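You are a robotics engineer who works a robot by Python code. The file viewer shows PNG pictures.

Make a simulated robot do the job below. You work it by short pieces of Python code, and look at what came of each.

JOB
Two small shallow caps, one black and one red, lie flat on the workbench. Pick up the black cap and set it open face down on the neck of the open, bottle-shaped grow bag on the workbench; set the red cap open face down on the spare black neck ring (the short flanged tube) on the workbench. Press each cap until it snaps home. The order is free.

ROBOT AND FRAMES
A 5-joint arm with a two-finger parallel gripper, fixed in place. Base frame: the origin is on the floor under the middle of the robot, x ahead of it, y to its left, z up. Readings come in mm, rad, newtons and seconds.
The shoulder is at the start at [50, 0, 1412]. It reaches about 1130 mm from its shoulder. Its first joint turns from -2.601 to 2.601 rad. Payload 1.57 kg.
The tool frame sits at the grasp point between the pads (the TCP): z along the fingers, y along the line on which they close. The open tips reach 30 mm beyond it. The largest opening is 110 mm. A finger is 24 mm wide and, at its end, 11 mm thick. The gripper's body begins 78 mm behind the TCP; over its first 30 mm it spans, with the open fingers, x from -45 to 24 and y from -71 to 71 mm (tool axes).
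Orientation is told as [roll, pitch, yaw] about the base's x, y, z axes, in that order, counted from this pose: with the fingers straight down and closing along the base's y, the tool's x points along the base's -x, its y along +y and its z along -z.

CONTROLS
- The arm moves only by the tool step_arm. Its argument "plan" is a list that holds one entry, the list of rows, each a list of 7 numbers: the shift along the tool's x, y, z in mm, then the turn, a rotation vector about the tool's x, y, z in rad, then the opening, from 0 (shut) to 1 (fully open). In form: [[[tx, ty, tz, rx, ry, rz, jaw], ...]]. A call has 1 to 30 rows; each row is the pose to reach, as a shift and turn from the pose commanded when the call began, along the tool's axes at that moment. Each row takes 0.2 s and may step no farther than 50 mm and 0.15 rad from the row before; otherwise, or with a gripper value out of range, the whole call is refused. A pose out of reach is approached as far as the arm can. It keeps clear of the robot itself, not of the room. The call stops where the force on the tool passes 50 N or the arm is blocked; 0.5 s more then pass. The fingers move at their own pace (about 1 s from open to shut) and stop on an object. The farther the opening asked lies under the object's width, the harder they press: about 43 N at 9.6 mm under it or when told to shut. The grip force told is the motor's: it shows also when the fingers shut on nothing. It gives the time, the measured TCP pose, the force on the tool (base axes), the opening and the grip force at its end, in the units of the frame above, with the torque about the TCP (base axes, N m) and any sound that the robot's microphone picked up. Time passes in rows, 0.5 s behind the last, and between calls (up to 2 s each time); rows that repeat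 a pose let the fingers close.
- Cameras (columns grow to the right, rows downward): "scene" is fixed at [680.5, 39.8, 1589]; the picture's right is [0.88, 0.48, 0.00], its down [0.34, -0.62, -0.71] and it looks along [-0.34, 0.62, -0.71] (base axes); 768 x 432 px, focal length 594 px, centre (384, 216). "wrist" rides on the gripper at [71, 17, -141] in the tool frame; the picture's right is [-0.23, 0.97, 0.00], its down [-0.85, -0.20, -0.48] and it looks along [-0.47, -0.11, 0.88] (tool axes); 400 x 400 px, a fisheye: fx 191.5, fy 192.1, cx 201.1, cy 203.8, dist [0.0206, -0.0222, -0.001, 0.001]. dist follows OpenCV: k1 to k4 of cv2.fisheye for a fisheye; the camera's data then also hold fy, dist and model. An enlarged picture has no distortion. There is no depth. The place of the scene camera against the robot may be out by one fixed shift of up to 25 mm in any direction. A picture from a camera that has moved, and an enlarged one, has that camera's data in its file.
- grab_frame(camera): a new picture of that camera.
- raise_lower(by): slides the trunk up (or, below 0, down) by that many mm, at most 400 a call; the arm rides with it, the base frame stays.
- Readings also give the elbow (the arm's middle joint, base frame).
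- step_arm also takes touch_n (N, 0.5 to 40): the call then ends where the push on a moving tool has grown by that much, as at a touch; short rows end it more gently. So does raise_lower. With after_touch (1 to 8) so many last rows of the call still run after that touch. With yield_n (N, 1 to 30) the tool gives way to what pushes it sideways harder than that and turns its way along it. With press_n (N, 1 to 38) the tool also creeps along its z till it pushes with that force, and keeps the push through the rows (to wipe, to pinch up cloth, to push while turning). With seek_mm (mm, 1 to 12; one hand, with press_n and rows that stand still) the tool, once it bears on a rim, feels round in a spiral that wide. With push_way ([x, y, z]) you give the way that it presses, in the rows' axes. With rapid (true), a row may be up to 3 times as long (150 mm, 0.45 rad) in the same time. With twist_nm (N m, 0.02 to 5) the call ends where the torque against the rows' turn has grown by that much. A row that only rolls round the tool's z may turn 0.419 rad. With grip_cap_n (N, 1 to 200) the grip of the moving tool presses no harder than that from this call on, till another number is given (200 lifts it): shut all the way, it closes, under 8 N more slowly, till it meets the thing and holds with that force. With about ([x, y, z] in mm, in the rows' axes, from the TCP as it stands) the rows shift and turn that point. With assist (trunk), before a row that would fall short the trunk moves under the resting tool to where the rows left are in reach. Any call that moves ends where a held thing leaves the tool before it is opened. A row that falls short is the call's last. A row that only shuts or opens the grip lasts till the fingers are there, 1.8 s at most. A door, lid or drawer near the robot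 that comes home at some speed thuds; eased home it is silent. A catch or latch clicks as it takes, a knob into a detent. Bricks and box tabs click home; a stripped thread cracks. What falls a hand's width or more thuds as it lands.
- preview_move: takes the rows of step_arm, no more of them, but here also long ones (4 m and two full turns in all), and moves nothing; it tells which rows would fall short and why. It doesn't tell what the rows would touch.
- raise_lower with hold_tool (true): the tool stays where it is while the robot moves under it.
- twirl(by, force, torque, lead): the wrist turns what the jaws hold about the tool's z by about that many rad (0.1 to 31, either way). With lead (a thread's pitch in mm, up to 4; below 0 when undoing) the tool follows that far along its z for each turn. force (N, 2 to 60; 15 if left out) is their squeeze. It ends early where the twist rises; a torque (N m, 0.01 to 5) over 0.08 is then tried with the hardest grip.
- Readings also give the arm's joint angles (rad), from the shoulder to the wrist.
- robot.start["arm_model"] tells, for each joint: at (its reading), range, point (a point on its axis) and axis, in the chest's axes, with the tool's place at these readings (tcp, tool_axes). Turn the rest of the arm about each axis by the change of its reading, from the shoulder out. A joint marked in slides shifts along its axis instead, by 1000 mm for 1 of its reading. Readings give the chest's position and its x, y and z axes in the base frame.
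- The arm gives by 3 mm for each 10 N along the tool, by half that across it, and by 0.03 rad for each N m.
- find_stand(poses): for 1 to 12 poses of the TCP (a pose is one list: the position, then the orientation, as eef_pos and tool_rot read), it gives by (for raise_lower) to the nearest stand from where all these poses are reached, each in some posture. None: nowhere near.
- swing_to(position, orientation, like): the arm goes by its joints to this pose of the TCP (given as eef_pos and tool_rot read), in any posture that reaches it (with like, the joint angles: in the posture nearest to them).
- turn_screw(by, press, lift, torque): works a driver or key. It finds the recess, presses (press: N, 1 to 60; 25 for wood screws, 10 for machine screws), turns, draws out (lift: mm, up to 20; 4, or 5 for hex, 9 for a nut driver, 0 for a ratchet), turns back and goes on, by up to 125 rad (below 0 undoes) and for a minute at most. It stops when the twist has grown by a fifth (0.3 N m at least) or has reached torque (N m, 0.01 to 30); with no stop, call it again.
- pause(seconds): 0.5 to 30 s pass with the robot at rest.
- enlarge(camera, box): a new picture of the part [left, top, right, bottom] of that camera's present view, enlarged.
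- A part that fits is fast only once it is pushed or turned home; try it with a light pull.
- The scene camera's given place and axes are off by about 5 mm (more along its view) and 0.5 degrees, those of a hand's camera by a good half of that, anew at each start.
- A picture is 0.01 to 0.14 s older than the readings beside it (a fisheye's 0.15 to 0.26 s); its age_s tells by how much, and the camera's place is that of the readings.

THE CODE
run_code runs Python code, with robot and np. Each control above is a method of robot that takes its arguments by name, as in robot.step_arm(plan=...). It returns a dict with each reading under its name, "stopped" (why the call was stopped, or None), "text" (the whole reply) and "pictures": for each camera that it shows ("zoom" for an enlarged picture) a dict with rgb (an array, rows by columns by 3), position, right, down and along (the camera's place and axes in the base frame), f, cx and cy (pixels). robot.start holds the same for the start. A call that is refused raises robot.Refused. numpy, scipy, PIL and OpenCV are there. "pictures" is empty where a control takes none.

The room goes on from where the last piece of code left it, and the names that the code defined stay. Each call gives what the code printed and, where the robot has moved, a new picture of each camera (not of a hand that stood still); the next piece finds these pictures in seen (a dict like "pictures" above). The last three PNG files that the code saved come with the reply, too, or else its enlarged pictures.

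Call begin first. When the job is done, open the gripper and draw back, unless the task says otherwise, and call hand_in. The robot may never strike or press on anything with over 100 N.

Request:
begin()

```text
The code runs in /workdir/runs/start0.
clock: 0.0
eef_pos: [107.0, 580.0, 1174.3]
tool_rot: [0.0, 0.0, 0.0]
ft_force: [1.3, 0.1, -0.2]
wrist_torque: [-0.02, 0.0, 0.0]
width: 109.9
gripper_force: 0.1
joint angles: [-1.475, 0.0, 0.0, 0.063, 0.0, -1.571, 1.475]
elbow: [95.3, 478.3, 1410.5]
trunk travel left (down, up): [-907.0, 63.0]
chest position: [-0.2, -1.2, 1411.9]
chest axes: [[1.0, -0.0002, 0.0002], [0.0002, 1.0, -0.0001], [-0.0002, 0.0001, 1.0]]
at 0 s; pictures: scene, wrist
```

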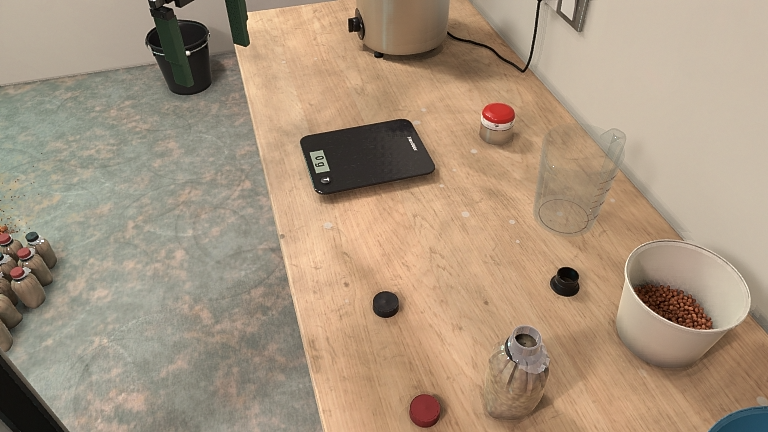

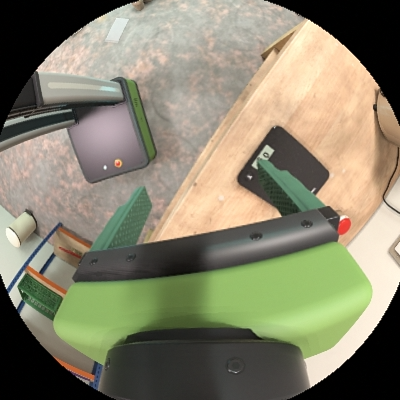

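```python
import json
from PIL import Image
s=robot.start
for k,v in s.items():
    if k!='pictures': print(k, v)
for c,p in s['pictures'].items():
    print(c,{k:v for k,v in p.items() if k!='rgb'})
z=robot.enlarge(camera='scene',box=[340,240,620,432])
print({k:v for k,v in z['pictures']['zoom'].items() if k!='rgb'})
```

```text
stopped None
text clock: 0.0
eef_pos: [107.0, 580.0, 1174.3]
tool_rot: [0.0, 0.0, 0.0]
ft_force: [1.3, 0.1, -0.2]
wrist_torque: [-0.02, 0.0, 0.0]
width: 109.9
gripper_force: 0.1
joint angles: [-1.475, 0.0, 0.0, 0.063, 0.0, -1.571, 1.475]
elbow: [95.3, 478.3, 1410.5]
trunk travel left (down, up): [-907.0, 63.0]
chest position: [-0.2, -1.2, 1411.9]
chest axes: [[1.0, -0.0002, 0.0002], [0.0002, 1.0, -0.0001], [-0.0002, 0.0001, 1.0]]
clock 0.0
eef_pos [107.0, 580.0, 1174.3]
tool_rot [0.0, 0.0, 0.0]
ft_force [1.3, 0.1, -0.2]
wrist_torque [-0.02, 0.0, 0.0]
width 109.9
gripper_force 0.1
joint angles [-1.475, 0.0, 0.0, 0.063, 0.0, -1.571, 1.475]
elbow [95.3, 478.3, 1410.5]
trunk travel left (down, up) [-907.0, 63.0]
chest position [-0.2, -1.2, 1411.9]
chest axes [[1.0, -0.0002, 0.0002], [0.0002, 1.0, -0.0001], [-0.0002, 0.0001, 1.0]]
arm_model {'at': [-1.47411, 0.0, 0.0, 0.06283, 0.0, -1.5708, 1.47428], 'range': [[-2.56563, 2.56563], [0.0, 0.0], [0.0, 0.0], [0.0, 0.38397], [-2.86234, 2.86234], [-2.00713, 2.00713], [-3.00197, 3.00197]], 'point': [[50.3, -0.1, -109.9], [50.3, -0.1, 0.1], [88.9, 398.1, 0.2], [96.9, 480.4, 0.2], [96.9, 480.4, 0.2], [106.5, 580.0, 0.2], [106.5, 580.0, -64.8]], 'axis': [[-0.0002, 0.0001, -1.0], [0.0, 0.0, 0.0], [0.0, 0.0, 0.0], [0.0965, 0.9953, 0.0], [0.0965, 0.9953, 0.0], [0.9953, -0.0965, -0.0002], [-0.0002, 0.0, -1.0]], 'slides': [False, False, False, True, False, False, False], 'tcp': [106.5, 580.0, -237.8], 'tool_axes':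 [[-1.0, 0.0002, 0.0002], [0.0002, 1.0, 0.0], [-0.0002, 0.0, -1.0]]}
scene {'position': array([ 680.5,   39.8, 1589. ]), 'right': array([0.8776, 0.4793, 0.    ]), 'down': array([ 0.3387, -0.6202, -0.7076]), 'along': array([-0.3391,  0.621 , -0.7066]), 'f': 593.5, 'cx': 384.0, 'cy': 216.0, 'age_s': 0.109}
wrist {'position': array([  34.2,  598. , 1314.3]), 'right': array([0.2269, 0.974 , 0.001 ]), 'down': array([ 0.855 , -0.1996,  0.4787]), 'along': array([ 0.4664, -0.1078, -0.878 ]), 'f': 191.5, 'cx': 201.1, 'cy': 203.8, 'fy': 192.1, 'dist': array([ 0.0206, -0.0222, -0.001 ,  0.001 ]), 'model': 'fisheye', 'age_s': 0.174}
{'position': array([ 680.5,   39.8, 1589. ]), 'right': array([0.8776, 0.4793, 0.    ]), 'down': array([ 0.3387, -0.6202, -0.7076]), 'along': array([-0.3391,  0.621 , -0.7066]), 'f': 1335.3, 'cx': 168.0, 'cy': -54.0, 'age_s': 0.109}
at 0 s; pictures: 002_zoom.png
```

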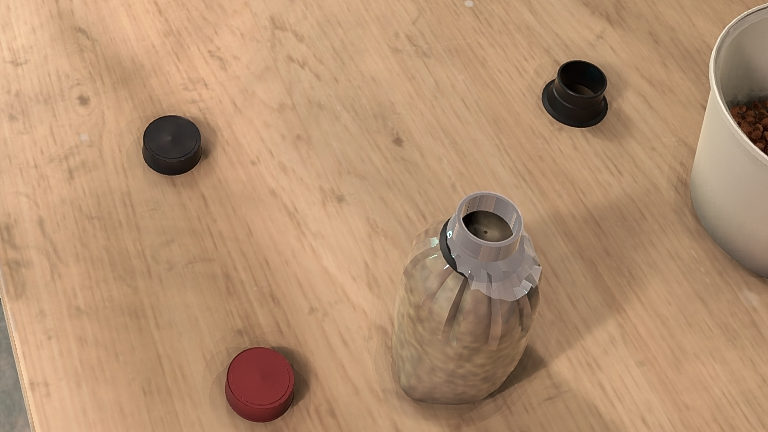

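```python
def save(z,name):
    Image.fromarray(z['pictures']['zoom']['rgb']).save(name)
ims=[]
Z={}
for n,(u,v) in dict(black=(386,304),red=(425,410),ring=(565,282),neck=(526,345)).items():
    w,h=128,72
    v0=min(v-h//2,432-h)
    z=robot.enlarge(camera='scene',box=[u-w//2,v0,u+w//2,v0+h])
    Z[n]=z['pictures']['zoom']
    print(n,Z[n]['rgb'].shape,Z[n]['f'],Z[n]['cx'],Z[n]['cy'])
    ims.append(Z[n]['rgb'])
Image.fromarray(np.vstack([np.hstack(ims[:2]),np.hstack(ims[2:])])).save('m.png')
for dz in [30,60,100,200,-50]:
    r=robot.preview_move(plan=[[[0,0,dz,0,0,0,1]]])
    print(dz,r['text'])
```

```text
black (432, 768, 3) 3560.7 372.0 -312.0
red (432, 768, 3) 3560.7 138.0 -864.0
ring (432, 768, 3) 3560.7 -702.0 -180.0
neck (432, 768, 3) 3560.7 -468.0 -558.0
30 would fall short: row 1 (row 1: the arm can't take that pose from this posture; short by 30.0 mm and 0.0 rad; no clear posture reaches the last pose from here; with assist the robot looks for a place from which the rows are in reach)
60 would fall short: row 1 (row 1: the arm can't take that pose from this posture; short by 60.0 mm and 0.0 rad; no clear posture reaches the last pose from here; with assist the robot looks for a place from which the rows are in reach)
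100 would fall short: row 1 (row 1: the arm can't take that pose from this posture; short by 100.0 mm and 0.0 rad; the last pose is in reach with the trunk moved by -100.0 mm; with assist the robot looks for a place from which the rows are in reach)
200 would fall short: row 1 (row 1: the arm can't take that pose from this posture; short by 200.0 mm and 0.0 rad; the last pose is in reach with the trunk moved by -200.0 mm; with assist the robot looks for a place from which the rows are in reach)
-50 would fall short: row 1 (row 1: the arm can't take that pose from this posture; short by 50.0 mm and 0.0 rad; the last pose is in reach with the trunk moved by 50.0 mm; with assist the robot looks for a place from which the rows are in reach)
at 0 s; pictures: scene, wrist, m.png
```

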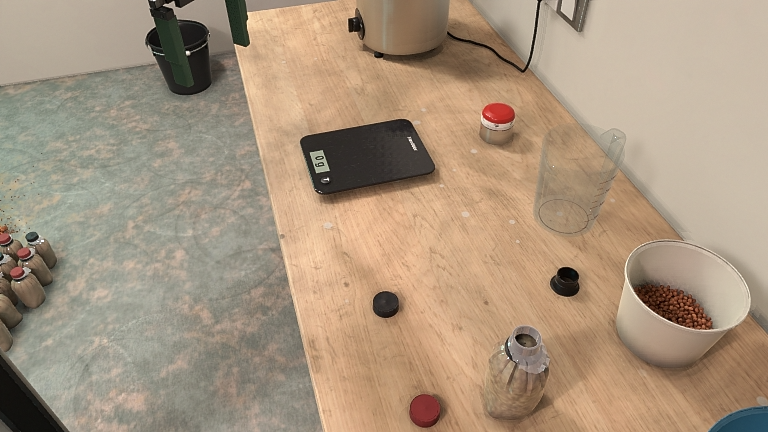

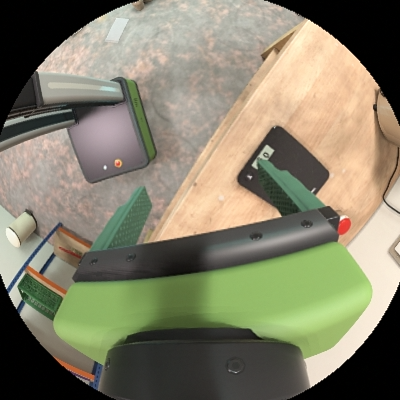

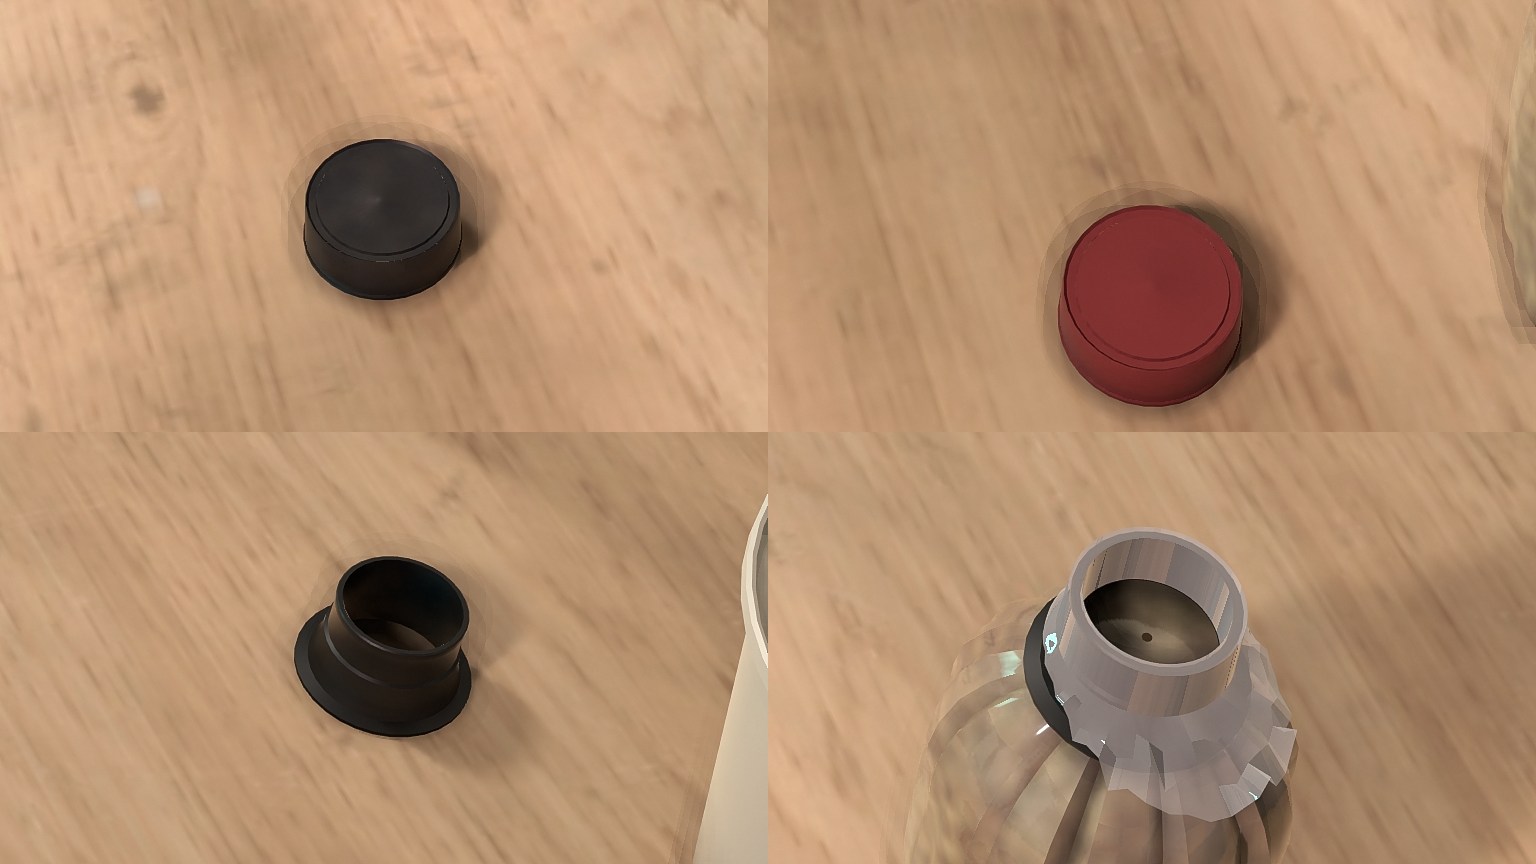

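```python
import cv2
from scipy.spatial.transform import Rotation as Rot
def ray(p,u,v):
    x=(u-p['cx'])/p['f']; y=(v-p['cy'])/p.get('fy',p['f'])
    if p.get('model')=='fisheye':
        td=np.hypot(x,y); k=p['dist']; t=td
        for _ in range(20):
            f=t*(1+k[0]*t**2+k[1]*t**4+k[2]*t**6+k[3]*t**8)-td
            df=1+3*k[0]*t**2+5*k[1]*t**4+7*k[2]*t**6+9*k[3]*t**8
            t-=f/df
        d=np.array([np.sin(t)*x/td,np.sin(t)*y/td,np.cos(t)])
    else: d=np.array([x,y,1.])
    w=d[0]*np.array(p['right'])+d[1]*np.array(p['down'])+d[2]*np.array(p['along'])
    return np.array(p['position'],float),w/np.linalg.norm(w)
def proj(p,X):
    X=np.atleast_2d(X)-np.array(p['position'])
    c=np.stack([X@np.array(p['right']),X@np.array(p['down']),X@np.array(p['along'])],1)
    if p.get('model')=='fisheye':
        r=np.hypot(c[:,0],c[:,1]); t=np.arctan2(r,c[:,2]);k=p['dist']
        td=t*(1+k[0]*t**2+k[1]*t**4+k[2]*t**6+k[3]*t**8)
        return np.stack([p['cx']+p['f']*td*c[:,0]/r,p['cy']+p['fy']*td*c[:,1]/r],1)
    return np.stack([p['cx']+p['f']*c[:,0]/c[:,2],p['cy']+p.get('fy',p['f'])*c[:,1]/c[:,2]],1)
def tri(rays):
    A=np.zeros((3,3));b=np.zeros(3)
    for o,d in rays:
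        M=np.eye(3)-np.outer(d,d);A+=M;b+=M@o
    X=np.linalg.solve(A,b)
    return X,[float(np.linalg.norm(np.cross(X-o,d))) for o,d in rays]
def onz(p,u,v,z):
    o,d=ray(p,u,v); return o+d*(z-o[2])/d[2]
S=s['pictures']['scene'];W=s['pictures']['wrist']
print(tri([ray(S,319,161),ray(W,264,157)]))
print(tri([ray(S,327.5,226),ray(W,221,198.5)]))
for zz in (850,900,950):
    print(zz,[np.round(onz(S,u,v,zz)) for u,v in [(386,307),(425,414),(565,287),(513,398)]])
```

```text
(array([172.60004527, 718.47738441, 891.82888076]), [1.862308656917905, 1.862308656918105])
(array([265.46023529, 599.17263516, 875.04667256]), [1.9425103952466012, 1.942510395246745])
850 [array([423., 518., 850.]), array([551., 390., 850.]), array([652., 687., 850.]), array([645., 468., 850.])]
900 [array([440., 486., 900.]), array([560., 367., 900.]), array([654., 643., 900.]), array([647., 439., 900.])]
950 [array([458., 453., 950.]), array([568., 343., 950.]), array([656., 599., 950.]), array([650., 410., 950.])]
at 0 s; pictures: none, as the robot has not moved
```

```python
R0=np.diag([-1.,1,-1])
last=dict(s)
def Rof(rpy): return Rot.from_euler('xyz',rpy).as_matrix()@R0
cmd=dict(p=np.array(s['eef_pos'],float),R=Rof(s['tool_rot']),jaw=1.0)
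def show(r):
    global last
    last=r
    print({k:r.get(k) for k in ['clock','eef_pos','tool_rot','ft_force','wrist_torque','width','gripper_force','joint angles','stopped']})
    for l in r['text'].split('\n'):
        if not l.startswith(('clock','eef_pos','tool_rot','ft_force','wrist_torque','width','gripper_force','joint angles','elbow','trunk travel','chest')): print('  >',l)
    return r
def rows_to(xy,yaw,jaw,step=25,rstep=0.1,hold=1,p0=None,Rc=None):
    p0=np.array(last['eef_pos'],float) if p0 is None else p0
    Rc=Rof(last['tool_rot']) if Rc is None else Rc
    d=np.array([xy[0]-p0[0],xy[1]-p0[1],0.])
    Rt=Rof([0,0,yaw])
    dy=yaw-Rot.from_matrix(Rc@R0).as_euler('xyz')[2]
    n=int(max(1,np.ceil(np.linalg.norm(d)/step),np.ceil(abs(dy)/rstep)))
    rows=[]
    for i in range(1,n+1):
        f=i/n
        rows.append([*(Rc.T@d*f),0,0,-dy*f,jaw])
    rows+= [rows[-1]]*hold
    return [[float(x) for x in r] for r in rows]
def go(xy,yaw,jaw=None,step=25,rstep=0.12,**kw):
    if jaw is None: jaw=cmd['jaw']
    cmd['jaw']=jaw
    rows=rows_to(xy,yaw,jaw,step,rstep)
    assert len(rows)<=30,len(rows)
    return show(robot.step_arm(plan=[rows],**kw))
def toz(z,**kw):
    return show(robot.raise_lower(by=float(z-last['eef_pos'][2]),**kw))
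print(robot.preview_move(plan=[rows_to((432,502),0.9,1)])['text'])
r=go((432,502),0.9)
```

```text
every row is in reach
{'clock': 3.5, 'eef_pos': [431.1, 500.8, 1174.2], 'tool_rot': [0.001, -0.003, 0.899], 'ft_force': [0.5, -0.2, 0.6], 'wrist_torque': [-0.01, -0.02, -0.01], 'width': 109.9, 'gripper_force': 0.0, 'joint angles': [-0.922, 0.0, 0.0, 0.11, 0.0, -1.567, 0.021], 'stopped': None}
  > joints allow a turn about the tool's z of: [2.967, -2.967]
at 3 s; pictures: scene, wrist
```

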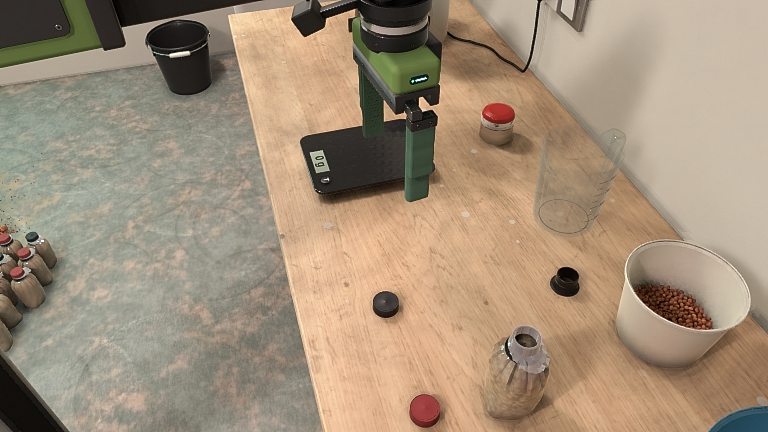

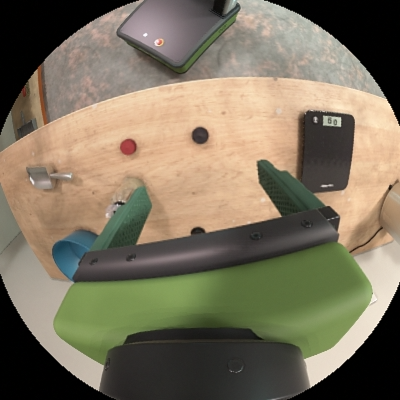

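```python
def zoom_at(cam,X,half=34):
    p=seen[cam] if cam=='scene' else robot.grab_frame(camera='wrist')['pictures']['wrist']
    u,v=proj(p,X)[0]
    if cam=='wrist':
        u=int(np.clip(round(u),half,400-half));v=int(np.clip(round(v),half,400-half))
        box=[u-half,v-half,u+half,v+half]
    else:
        w,h=int(half*64/34),int(half*36/34)
        u=int(np.clip(round(u),w,768-w));v=int(np.clip(round(v),h,432-h))
        box=[u-w,v-h,u+w,v+h]
    z=robot.enlarge(camera=cam,box=box)['pictures']['zoom']
    z=dict(z); z['tcp']=np.array(last['eef_pos']); z['rot']=np.array(last['tool_rot'])
    return z
def sv(ims,name='m.png'):
    ims=[i['rgb'] if isinstance(i,dict) else i for i in ims]
    H=max(i.shape[0] for i in ims)
    ims=[np.pad(i,((0,H-i.shape[0]),(0,0),(0,0))) for i in ims]
    Image.fromarray(np.hstack(ims)).save(name)
a=zoom_at('wrist',[432,502,885]);b=zoom_at('wrist',[555,378,885])
print({k:v for k,v in a.items() if k!='rgb'},a['rgb'].shape)
sv([a,b])
```

```text
{'position': array([ 375. ,  456.4, 1314.8]), 'right': array([-0.6221,  0.7829,  0.0013]), 'down': array([0.6865, 0.5447, 0.4817]), 'along': array([ 0.3764,  0.3005, -0.8764]), 'f': 981.7, 'cx': 200.5, 'cy': 558.4, 'age_s': 0.191, 'tcp': array([ 431.1,  500.8, 1174.2]), 'rot': array([ 0.001, -0.003,  0.899])} (400, 400, 3)
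at 3 s; pictures: m.png
```

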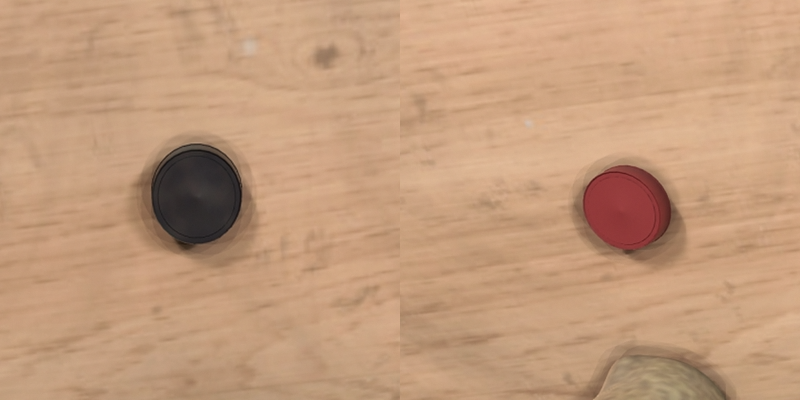

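```python
views={'black':[a,Z['black']],'red':[b,Z['red']],'ring':[Z['ring']],'neck':[Z['neck']]}
print(tri([ray(a,197,197),ray(Z['black'],381,200)]))
print(tri([ray(b,220,210),ray(Z['red'],385,287)]))
r=toz(1000)
a=zoom_at('wrist',[432,502,885]);b=zoom_at('wrist',[555,378,885])
views['black'].append(a);views['red'].append(b)
sv([a,b])
```

```text
(array([428.65523747, 498.01053096, 889.95819049]), [3.738808294009562, 3.7388082940096816])
(array([551.45207401, 376.16838332, 889.59088908]), [4.032439790484419, 4.0324397904843385])
{'clock': 5.9, 'eef_pos': [431.8, 503.5, 999.6], 'tool_rot': [-0.001, -0.003, 0.9], 'ft_force': [-0.1, 0.3, 1.4], 'wrist_torque': [0.01, 0.01, 0.01], 'width': 109.9, 'gripper_force': 0.0, 'joint angles': [-0.922, 0.0, 0.0, 0.11, 0.0, -1.567, 0.023], 'stopped': None}
at 6 s; pictures: scene, wrist, m.png
```

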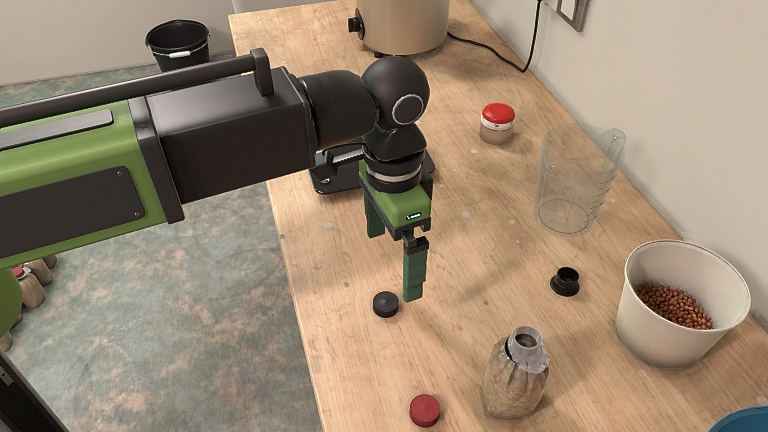

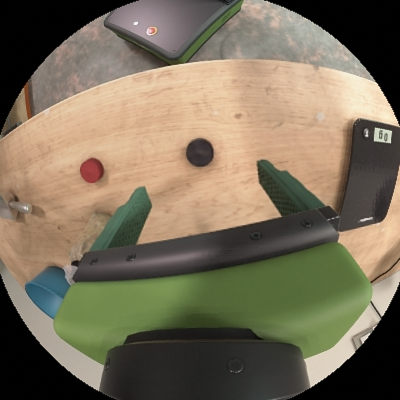

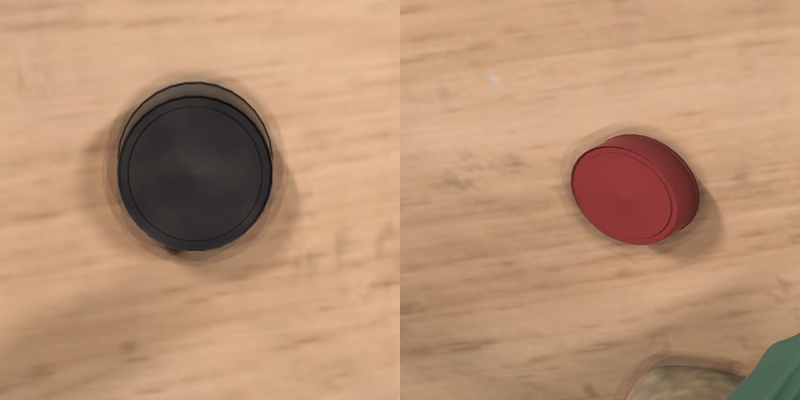

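```python
from scipy import ndimage as ndi, optimize as opt
from PIL import ImageDraw
def rect(p,c,half=30,res=0.125):
    n=int(2*half/res)
    g=(np.arange(n)+0.5)*res-half
    X,Y=np.meshgrid(c[0]+g,c[1]-g)
    uv=proj(p,np.stack([X.ravel(),Y.ravel(),np.full(X.size,c[2])],1))-0.5
    return cv2.remap(p['rgb'],uv[:,0].reshape(n,n).astype('f'),uv[:,1].reshape(n,n).astype('f'),cv2.INTER_CUBIC)
def circ(c,r,n=180,t=None):
    t=np.linspace(0,2*np.pi,n,endpoint=False) if t is None else t
    return np.stack([c[0]+r*np.cos(t),c[1]+r*np.sin(t),np.full(len(t),c[2])],1)
def overlay(p,circles,scale=2,gamma=1.0,pts=None):
    im=p['rgb']
    if gamma!=1: im=(255*(im/255.)**gamma).astype('uint8')
    im=Image.fromarray(im).resize((im.shape[1]*scale,im.shape[0]*scale),Image.BICUBIC)
    d=ImageDraw.Draw(im)
    for c,r in circles:
        for u,v in proj(p,circ(c,r,72))*scale: d.ellipse([u-0.8,v-0.8,u+0.8,v+0.8],fill=(0,255,0))
    if pts is not None:
        for u,v in np.array(pts)*scale: d.ellipse([u-0.8,v-0.8,u+0.8,v+0.8],fill=(255,255,0))
    return np.array(im)
print(tri([ray(views['black'][0],197,197),ray(a,194.5,174)]), tri([ray(views['red'][0],220,210),ray(b,224,196)]))
print(tri([ray(Z['black'],381,200),ray(a,194.5,174)]), tri([ray(Z['red'],385,287),ray(b,224,196)]))
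G=lambda im,g=0.6:(255*(im/255.)**g).astype('uint8')
sv([G(rect(v,[429,498,890])) for v in views['black']],'m.png')
sv([G(rect(v,[551,376,890])) for v in views['red']],'m2.png')
```

```text
(array([427.48445711, 497.04185643, 875.00703558]), [0.09939670853048052, 0.09939670853062552]) (array([549.12276216, 372.84534377, 886.8149161 ]), [0.3670176616390469, 0.36701766163902455])
(array([427.98184601, 498.48820928, 887.66467698]), [4.3389321540977726, 4.338932154097823]) (array([551.35531595, 375.94497518, 888.64736826]), [4.442012786186561, 4.442012786186474])
at 6 s; pictures: m.png, m2.png
```

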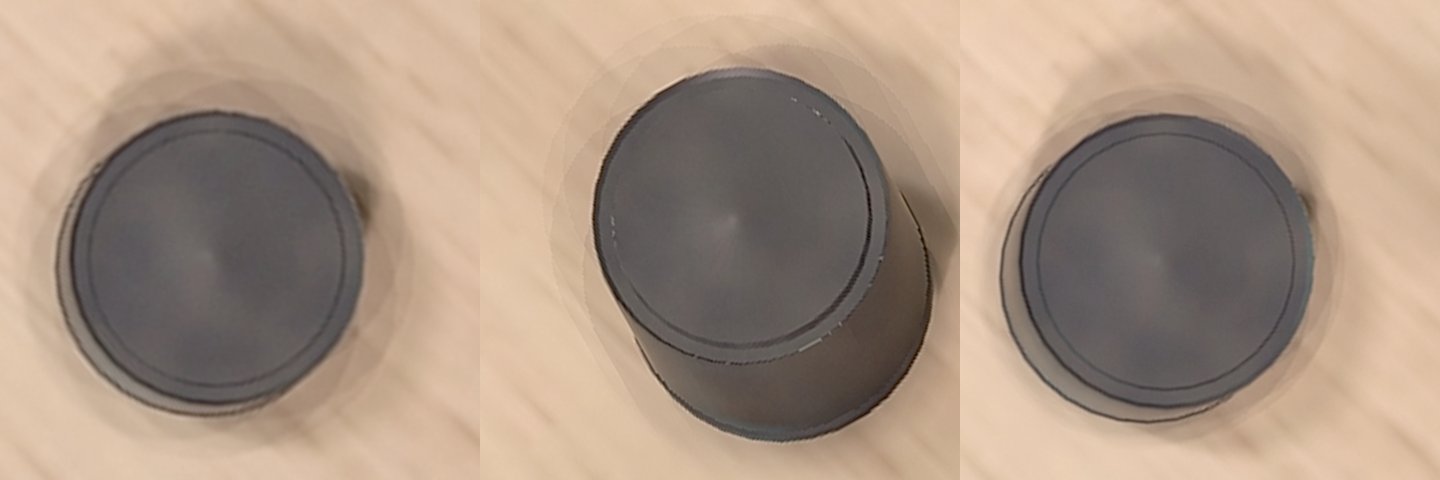

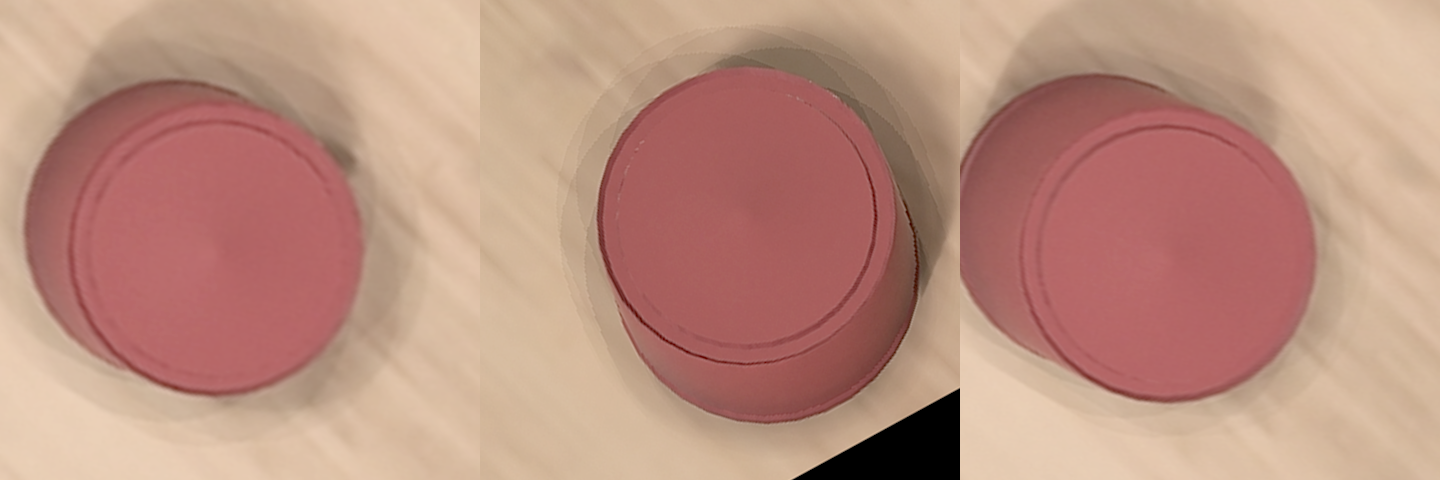

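```python
for yaw in (-0.6,2.4):
    r=go((432,502),yaw)
    a=zoom_at('wrist',[428,498,888]);b=zoom_at('wrist',[551,376,888])
    views['black'].append(a);views['red'].append(b)
sv([G(rect(v,[429,498,890])) for v in views['black'][3:]],'m.png')
sv([G(rect(v,[551,376,890])) for v in views['red'][3:]],'m2.png')
```

```text
{'clock': 8.9, 'eef_pos': [431.0, 501.3, 999.7], 'tool_rot': [0.001, -0.001, -0.599], 'ft_force': [0.1, -0.4, 0.6], 'wrist_torque': [-0.04, 0.01, -0.01], 'width': 109.9, 'gripper_force': 0.0, 'joint angles': [-0.922, 0.0, 0.0, 0.11, -0.002, -1.571, 1.518], 'stopped': None}
  > joints allow a turn about the tool's z of: [1.396, -4.538]
{'clock': 14.4, 'eef_pos': [431.7, 501.9, 1000.0], 'tool_rot': [0.0, -0.003, 2.395], 'ft_force': [0.8, 0.4, 1.0], 'wrist_torque': [0.01, -0.01, -0.01], 'width': 109.9, 'gripper_force': 0.2, 'joint angles': [-0.918, 0.0, 0.0, 0.112, 0.003, -1.571, -1.478], 'stopped': None}
  > joints allow a turn about the tool's z of: [4.363, -1.396]
at 14 s; pictures: scene, wrist, m.png, m2.png
```

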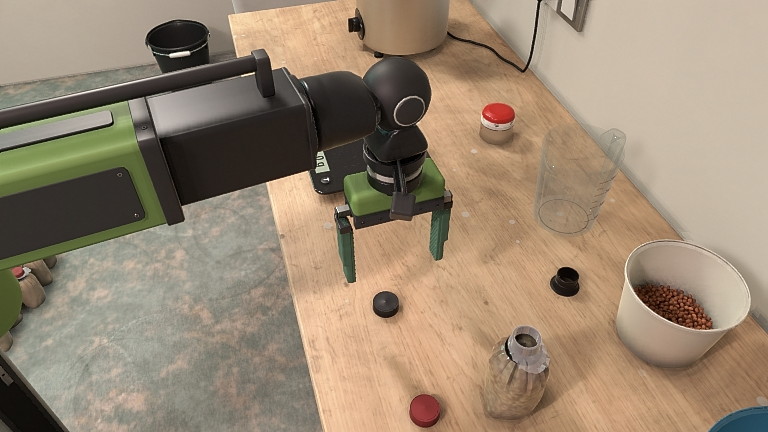

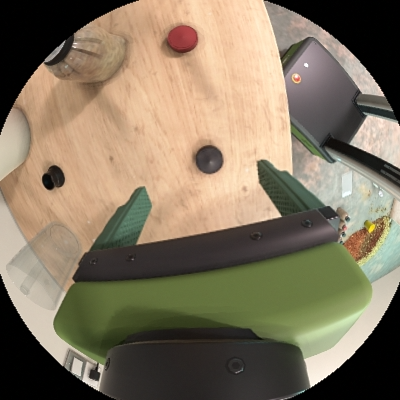

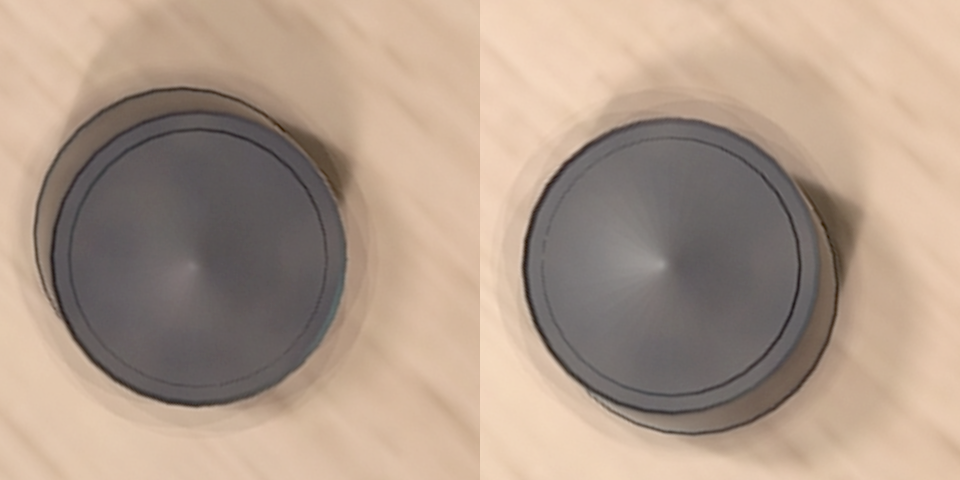

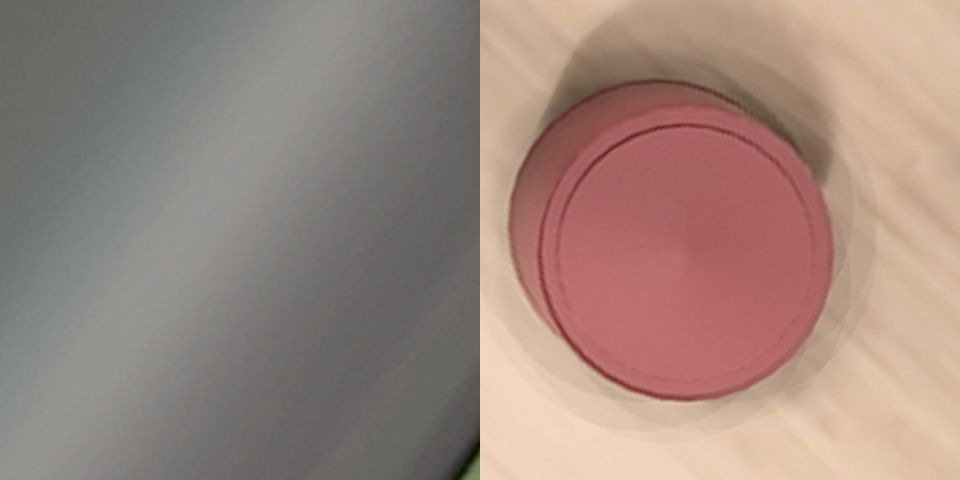

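```python
def samp(img,p,X):
    uv=proj(p,X)-0.5
    return ndi.map_coordinates(img,[uv[:,1],uv[:,0]],order=1,mode='nearest')
def fit_ridge(p,c,r0,rng=6,dr=0.45):
    g=ndi.gaussian_filter(np.log(p['rgb'].astype(float).mean(2)+10),0.6)
    def sc(q):
        cc=[q[0],q[1],c[2]]
        m=samp(g,p,circ(cc,q[2]));i=samp(g,p,circ(cc,q[2]-dr));o=samp(g,p,circ(cc,q[2]+dr))
        return -np.mean(np.clip(np.minimum(i,o)-m,-0.02,0.08))
    best=min(((sc([x,y,r]),x,y,r) for x in c[0]+np.arange(-rng,rng+.01,0.4) for y in c[1]+np.arange(-rng,rng+.01,0.4) for r in (r0-0.3,r0,r0+0.3)))
    o=opt.minimize(sc,best[1:],method='Nelder-Mead',options=dict(initial_simplex=np.array(best[1:])+np.vstack([np.zeros(3),np.eye(3)*0.2]),xatol=1e-3,fatol=1e-6))
    return o.x,o.fun
fits={}
for n,c in (('black',[426,497,890]),('red',[550,376,890])):
    fits[n]=[]
    for i,v in enumerate(views[n]):
        if n=='red' and i==3: continue
        q,f=fit_ridge(v,c,16.0)
        print(n,i,np.round(q,2),round(f,3),v['position'])
        fits[n].append((v,q))
```

```text
black 0 [426.05 495.71  15.94] -0.066 [ 375.   456.4 1314.8]
black 1 [431.44 500.98  16.22] -0.04 [ 680.5   39.8 1589. ]
black 2 [424.76 495.29  16.05] -0.08 [ 374.8  457.4 1141.2]
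black 3 [423.81 495.78  16.11] -0.077 [ 380.9  555.5 1141. ]
black 4 [422.87 494.77  16.06] -0.077 [ 473.4  441.2 1141.3]
red 0 [547.96 374.82  16.  ] -0.024 [ 375.   456.4 1314.8]
red 1 [554.26 378.87  16.23] -0.039 [ 680.5   39.8 1589. ]
red 2 [546.87 374.14  16.08] -0.031 [ 374.8  457.4 1141.2]
red 4 [546.68 374.32  16.06] -0.044 [ 473.4  441.2 1141.3]
at 14 s; pictures: none, as the robot has not moved
```

```python
w=robot.grab_frame(camera='wrist')['pictures']['wrist']
print(tri([ray(w,46,181),ray(S,568,274)]))
print(tri([ray(w,52,52),ray(S,527,338)]))
print('jug base',onz(S,563,216,875),'bucket',onz(S,665,330,875))
a=zoom_at('wrist',[645,650,895]);b=zoom_at('wrist',[640,445,1000],half=45)
views['ring'].append(a)
sv([a,b])
```

```text
(array([650.18295906, 672.23847854, 893.88308873]), [2.106406793261547, 2.106406793261573])
(array([637.1584997 , 460.41272148, 990.1836725 ]), [6.626173080715949, 6.6261730807160815])
jug base [605.30542394 813.37464331 875.        ] bucket [800.38906083 657.43145069 875.        ]
at 14 s; pictures: m.png
```

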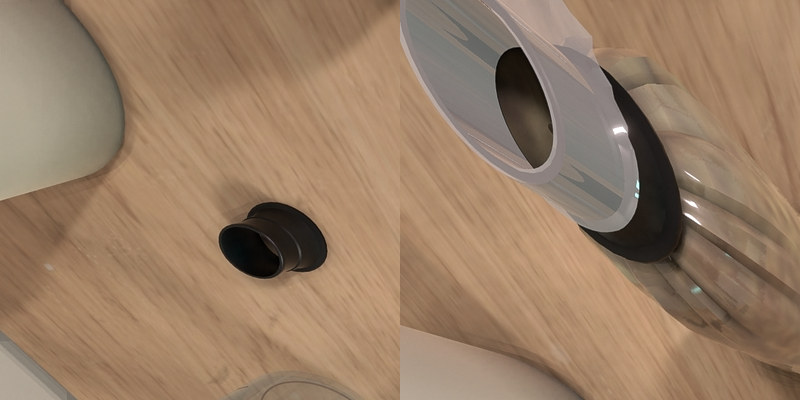

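```python
r=toz(1110)
r=go((640,450),2.2)
b=zoom_at('wrist',[640,450,1005],half=34)
views['neck'].append(b)
o,d=ray(Z['neck'],391,169)
sv([b])
```

```text
{'clock': 16.1, 'eef_pos': [432.7, 501.5, 1109.0], 'tool_rot': [0.001, 0.0, 2.394], 'ft_force': [0.4, -0.6, -0.9], 'wrist_torque': [-0.02, -0.01, 0.03], 'width': 109.9, 'gripper_force': 0.0, 'joint angles': [-0.918, 0.0, 0.0, 0.112, 0.002, -1.571, -1.477], 'stopped': None}
{'clock': 18.3, 'eef_pos': [641.1, 451.6, 1108.9], 'tool_rot': [0.002, -0.008, 2.204], 'ft_force': [0.8, 0.4, 0.6], 'wrist_torque': [0.0, 0.0, -0.03], 'width': 109.9, 'gripper_force': 0.0, 'joint angles': [-0.651, 0.0, 0.0, 0.225, 0.007, -1.573, -1.553], 'stopped': None}
  > joints allow a turn about the tool's z of: [4.538, -1.396]
at 18 s; pictures: scene, wrist, m.png
```

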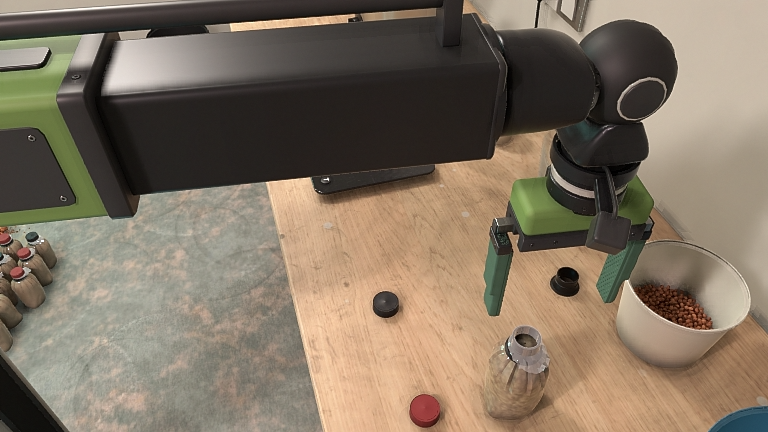

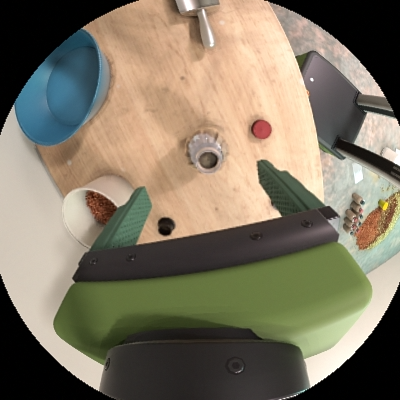

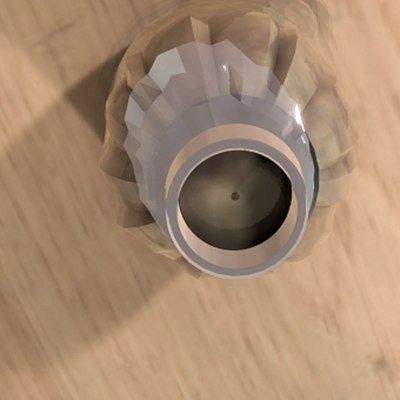

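```python
for yaw in (0.65,-0.9):
    r=go((640,450),yaw)
    b=zoom_at('wrist',[636,446,1005],half=34)
    views['neck'].append(b)
sv(views['neck'][1:])
print(tri([ray(Z['neck'],391,169),ray(views['neck'][1],237,207)]))
```

```text
{'clock': 21.3, 'eef_pos': [641.1, 449.1, 1109.3], 'tool_rot': [-0.004, 0.002, 0.654], 'ft_force': [-0.3, -0.1, -1.2], 'wrist_torque': [0.03, 0.05, -0.02], 'width': 109.9, 'gripper_force': 0.0, 'joint angles': [-0.653, 0.0, 0.0, 0.222, -0.003, -1.573, 0.0], 'stopped': None}
  > joints allow a turn about the tool's z of: [2.967, -2.967]
{'clock': 24.4, 'eef_pos': [638.6, 451.9, 1109.5], 'tool_rot': [-0.003, -0.003, -0.906], 'ft_force': [0.4, 0.1, -0.7], 'wrist_torque': [0.0, -0.02, -0.04], 'width': 109.9, 'gripper_force': 0.1, 'joint angles': [-0.654, 0.0, 0.0, 0.222, -0.003, -1.574, 1.562], 'stopped': None}
  > joints allow a turn about the tool's z of: [1.396, -4.538]
(array([ 639.64308386,  438.72056348, 1033.72514157]), [2.930131648695175, 2.9301316486953026])
at 24 s; pictures: scene, wrist, m.png
```

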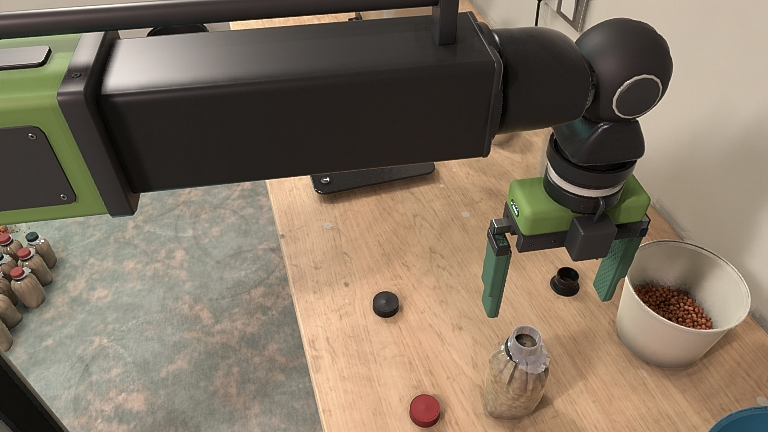

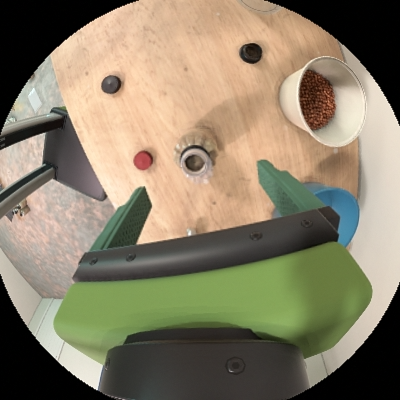

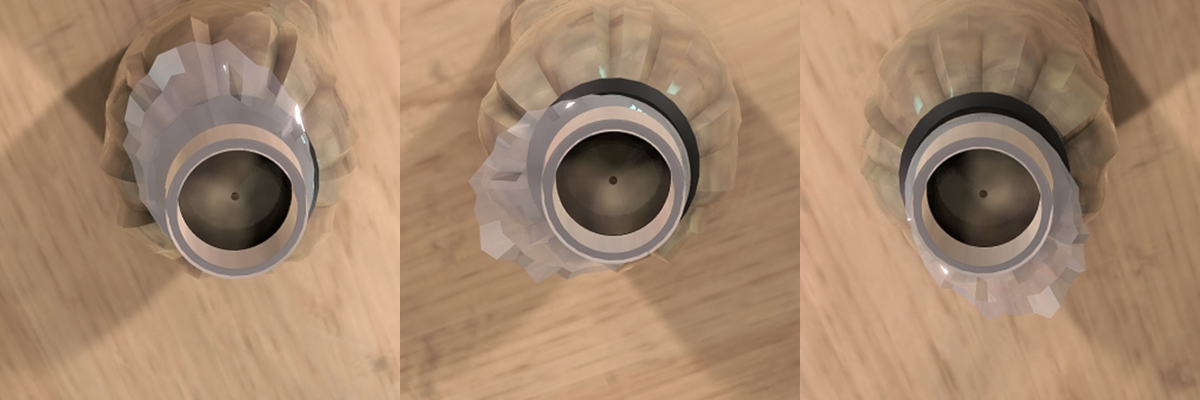

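```python
V=views['neck']
X,e=tri([ray(V[1],237,207),ray(V[2],213.5,191),ray(V[3],184,206)]);print(X,e)
sv([rect(v,X,half=25,res=0.1) for v in V[1:]])
sv([rect(V[0],X+[7.5,5,0],half=30,res=0.1)],'m2.png')
```

```text
[ 631.5478931   446.51780922 1005.46164382] [0.8026472289736405, 1.3909333293236885, 0.9593922992776546]
at 24 s; pictures: m.png, m2.png
```

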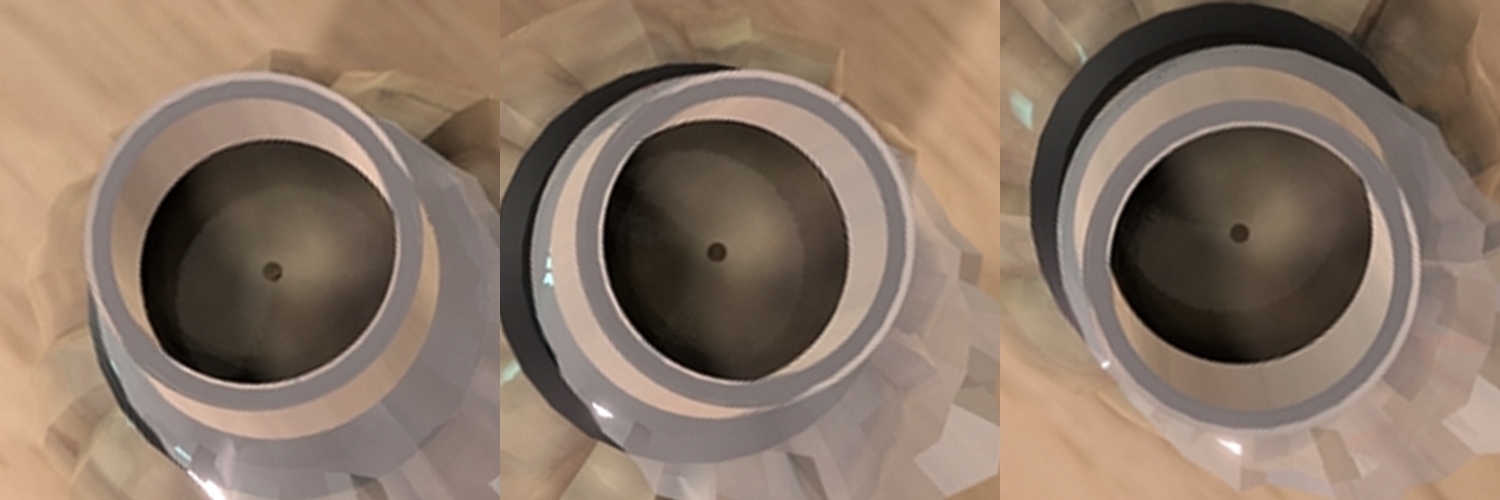

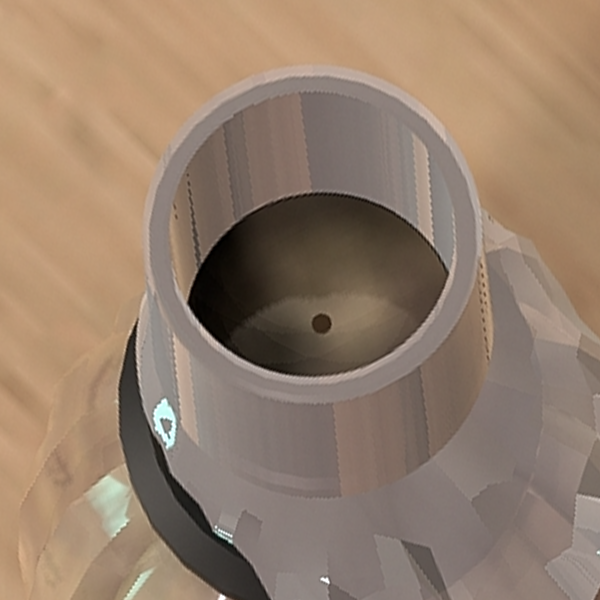

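```python
r=toz(1150)
r=go((640,660),-0.7)
a=zoom_at('wrist',[645,665,900]);views['ring'].append(a)
WW=[robot.grab_frame(camera='wrist')['pictures']['wrist']]
r=go((640,660),0.8)
a=zoom_at('wrist',[645,665,900]);views['ring'].append(a)
WW.append(robot.grab_frame(camera='wrist')['pictures']['wrist'])
r=go((640,660),2.4)
a=zoom_at('wrist',[645,665,900]);views['ring'].append(a)
WW.append(robot.grab_frame(camera='wrist')['pictures']['wrist'])
sv(views['ring'][2:])
sv([np.array(Image.fromarray(w['rgb']).resize((800,800),Image.BICUBIC)) for w in (WW[0],WW[2])],'m2.png')
```

```text
{'clock': 25.4, 'eef_pos': [637.0, 451.2, 1151.0], 'tool_rot': [-0.003, -0.003, -0.906], 'ft_force': [-0.2, -0.3, 0.1], 'wrist_torque': [-0.01, 0.02, -0.02], 'width': 109.9, 'gripper_force': 0.1, 'joint angles': [-0.654, 0.0, 0.0, 0.222, -0.003, -1.574, 1.56], 'stopped': None}
{'clock': 27.7, 'eef_pos': [640.4, 658.7, 1150.2], 'tool_rot': [-0.006, -0.001, -0.696], 'ft_force': [0.1, 0.6, -0.3], 'wrist_torque': [0.0, 0.02, 0.02], 'width': 109.9, 'gripper_force': 0.1, 'joint angles': [-0.841, 0.0, 0.0, 0.367, -0.002, -1.574, 1.536], 'stopped': None}
  > joints allow a turn about the tool's z of: [1.396, -4.538]
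{'clock': 31.0, 'eef_pos': [640.0, 660.4, 1150.7], 'tool_rot': [0.0, -0.001, 0.801], 'ft_force': [0.1, 0.8, 0.7], 'wrist_torque': [0.01, -0.02, 0.01], 'width': 109.9, 'gripper_force': 0.1, 'joint angles': [-0.841, 0.0, 0.0, 0.365, 0.0, -1.569, 0.042], 'stopped': None}
  > joints allow a turn about the tool's z of: [2.967, -2.967]
{'clock': 34.4, 'eef_pos': [640.4, 660.6, 1150.7], 'tool_rot': [0.004, -0.003, 2.396], 'ft_force': [-0.1, 0.1, 0.4], 'wrist_torque': [-0.02, -0.03, 0.02], 'width': 109.9, 'gripper_force': 0.1, 'joint angles': [-0.841, 0.0, 0.0, 0.367, 0.003, -1.574, -1.557], 'stopped': None}
  > joints allow a turn about the tool's z of: [4.538, -1.396]
at 34 s; pictures: scene, wrist, m.png, m2.png
```

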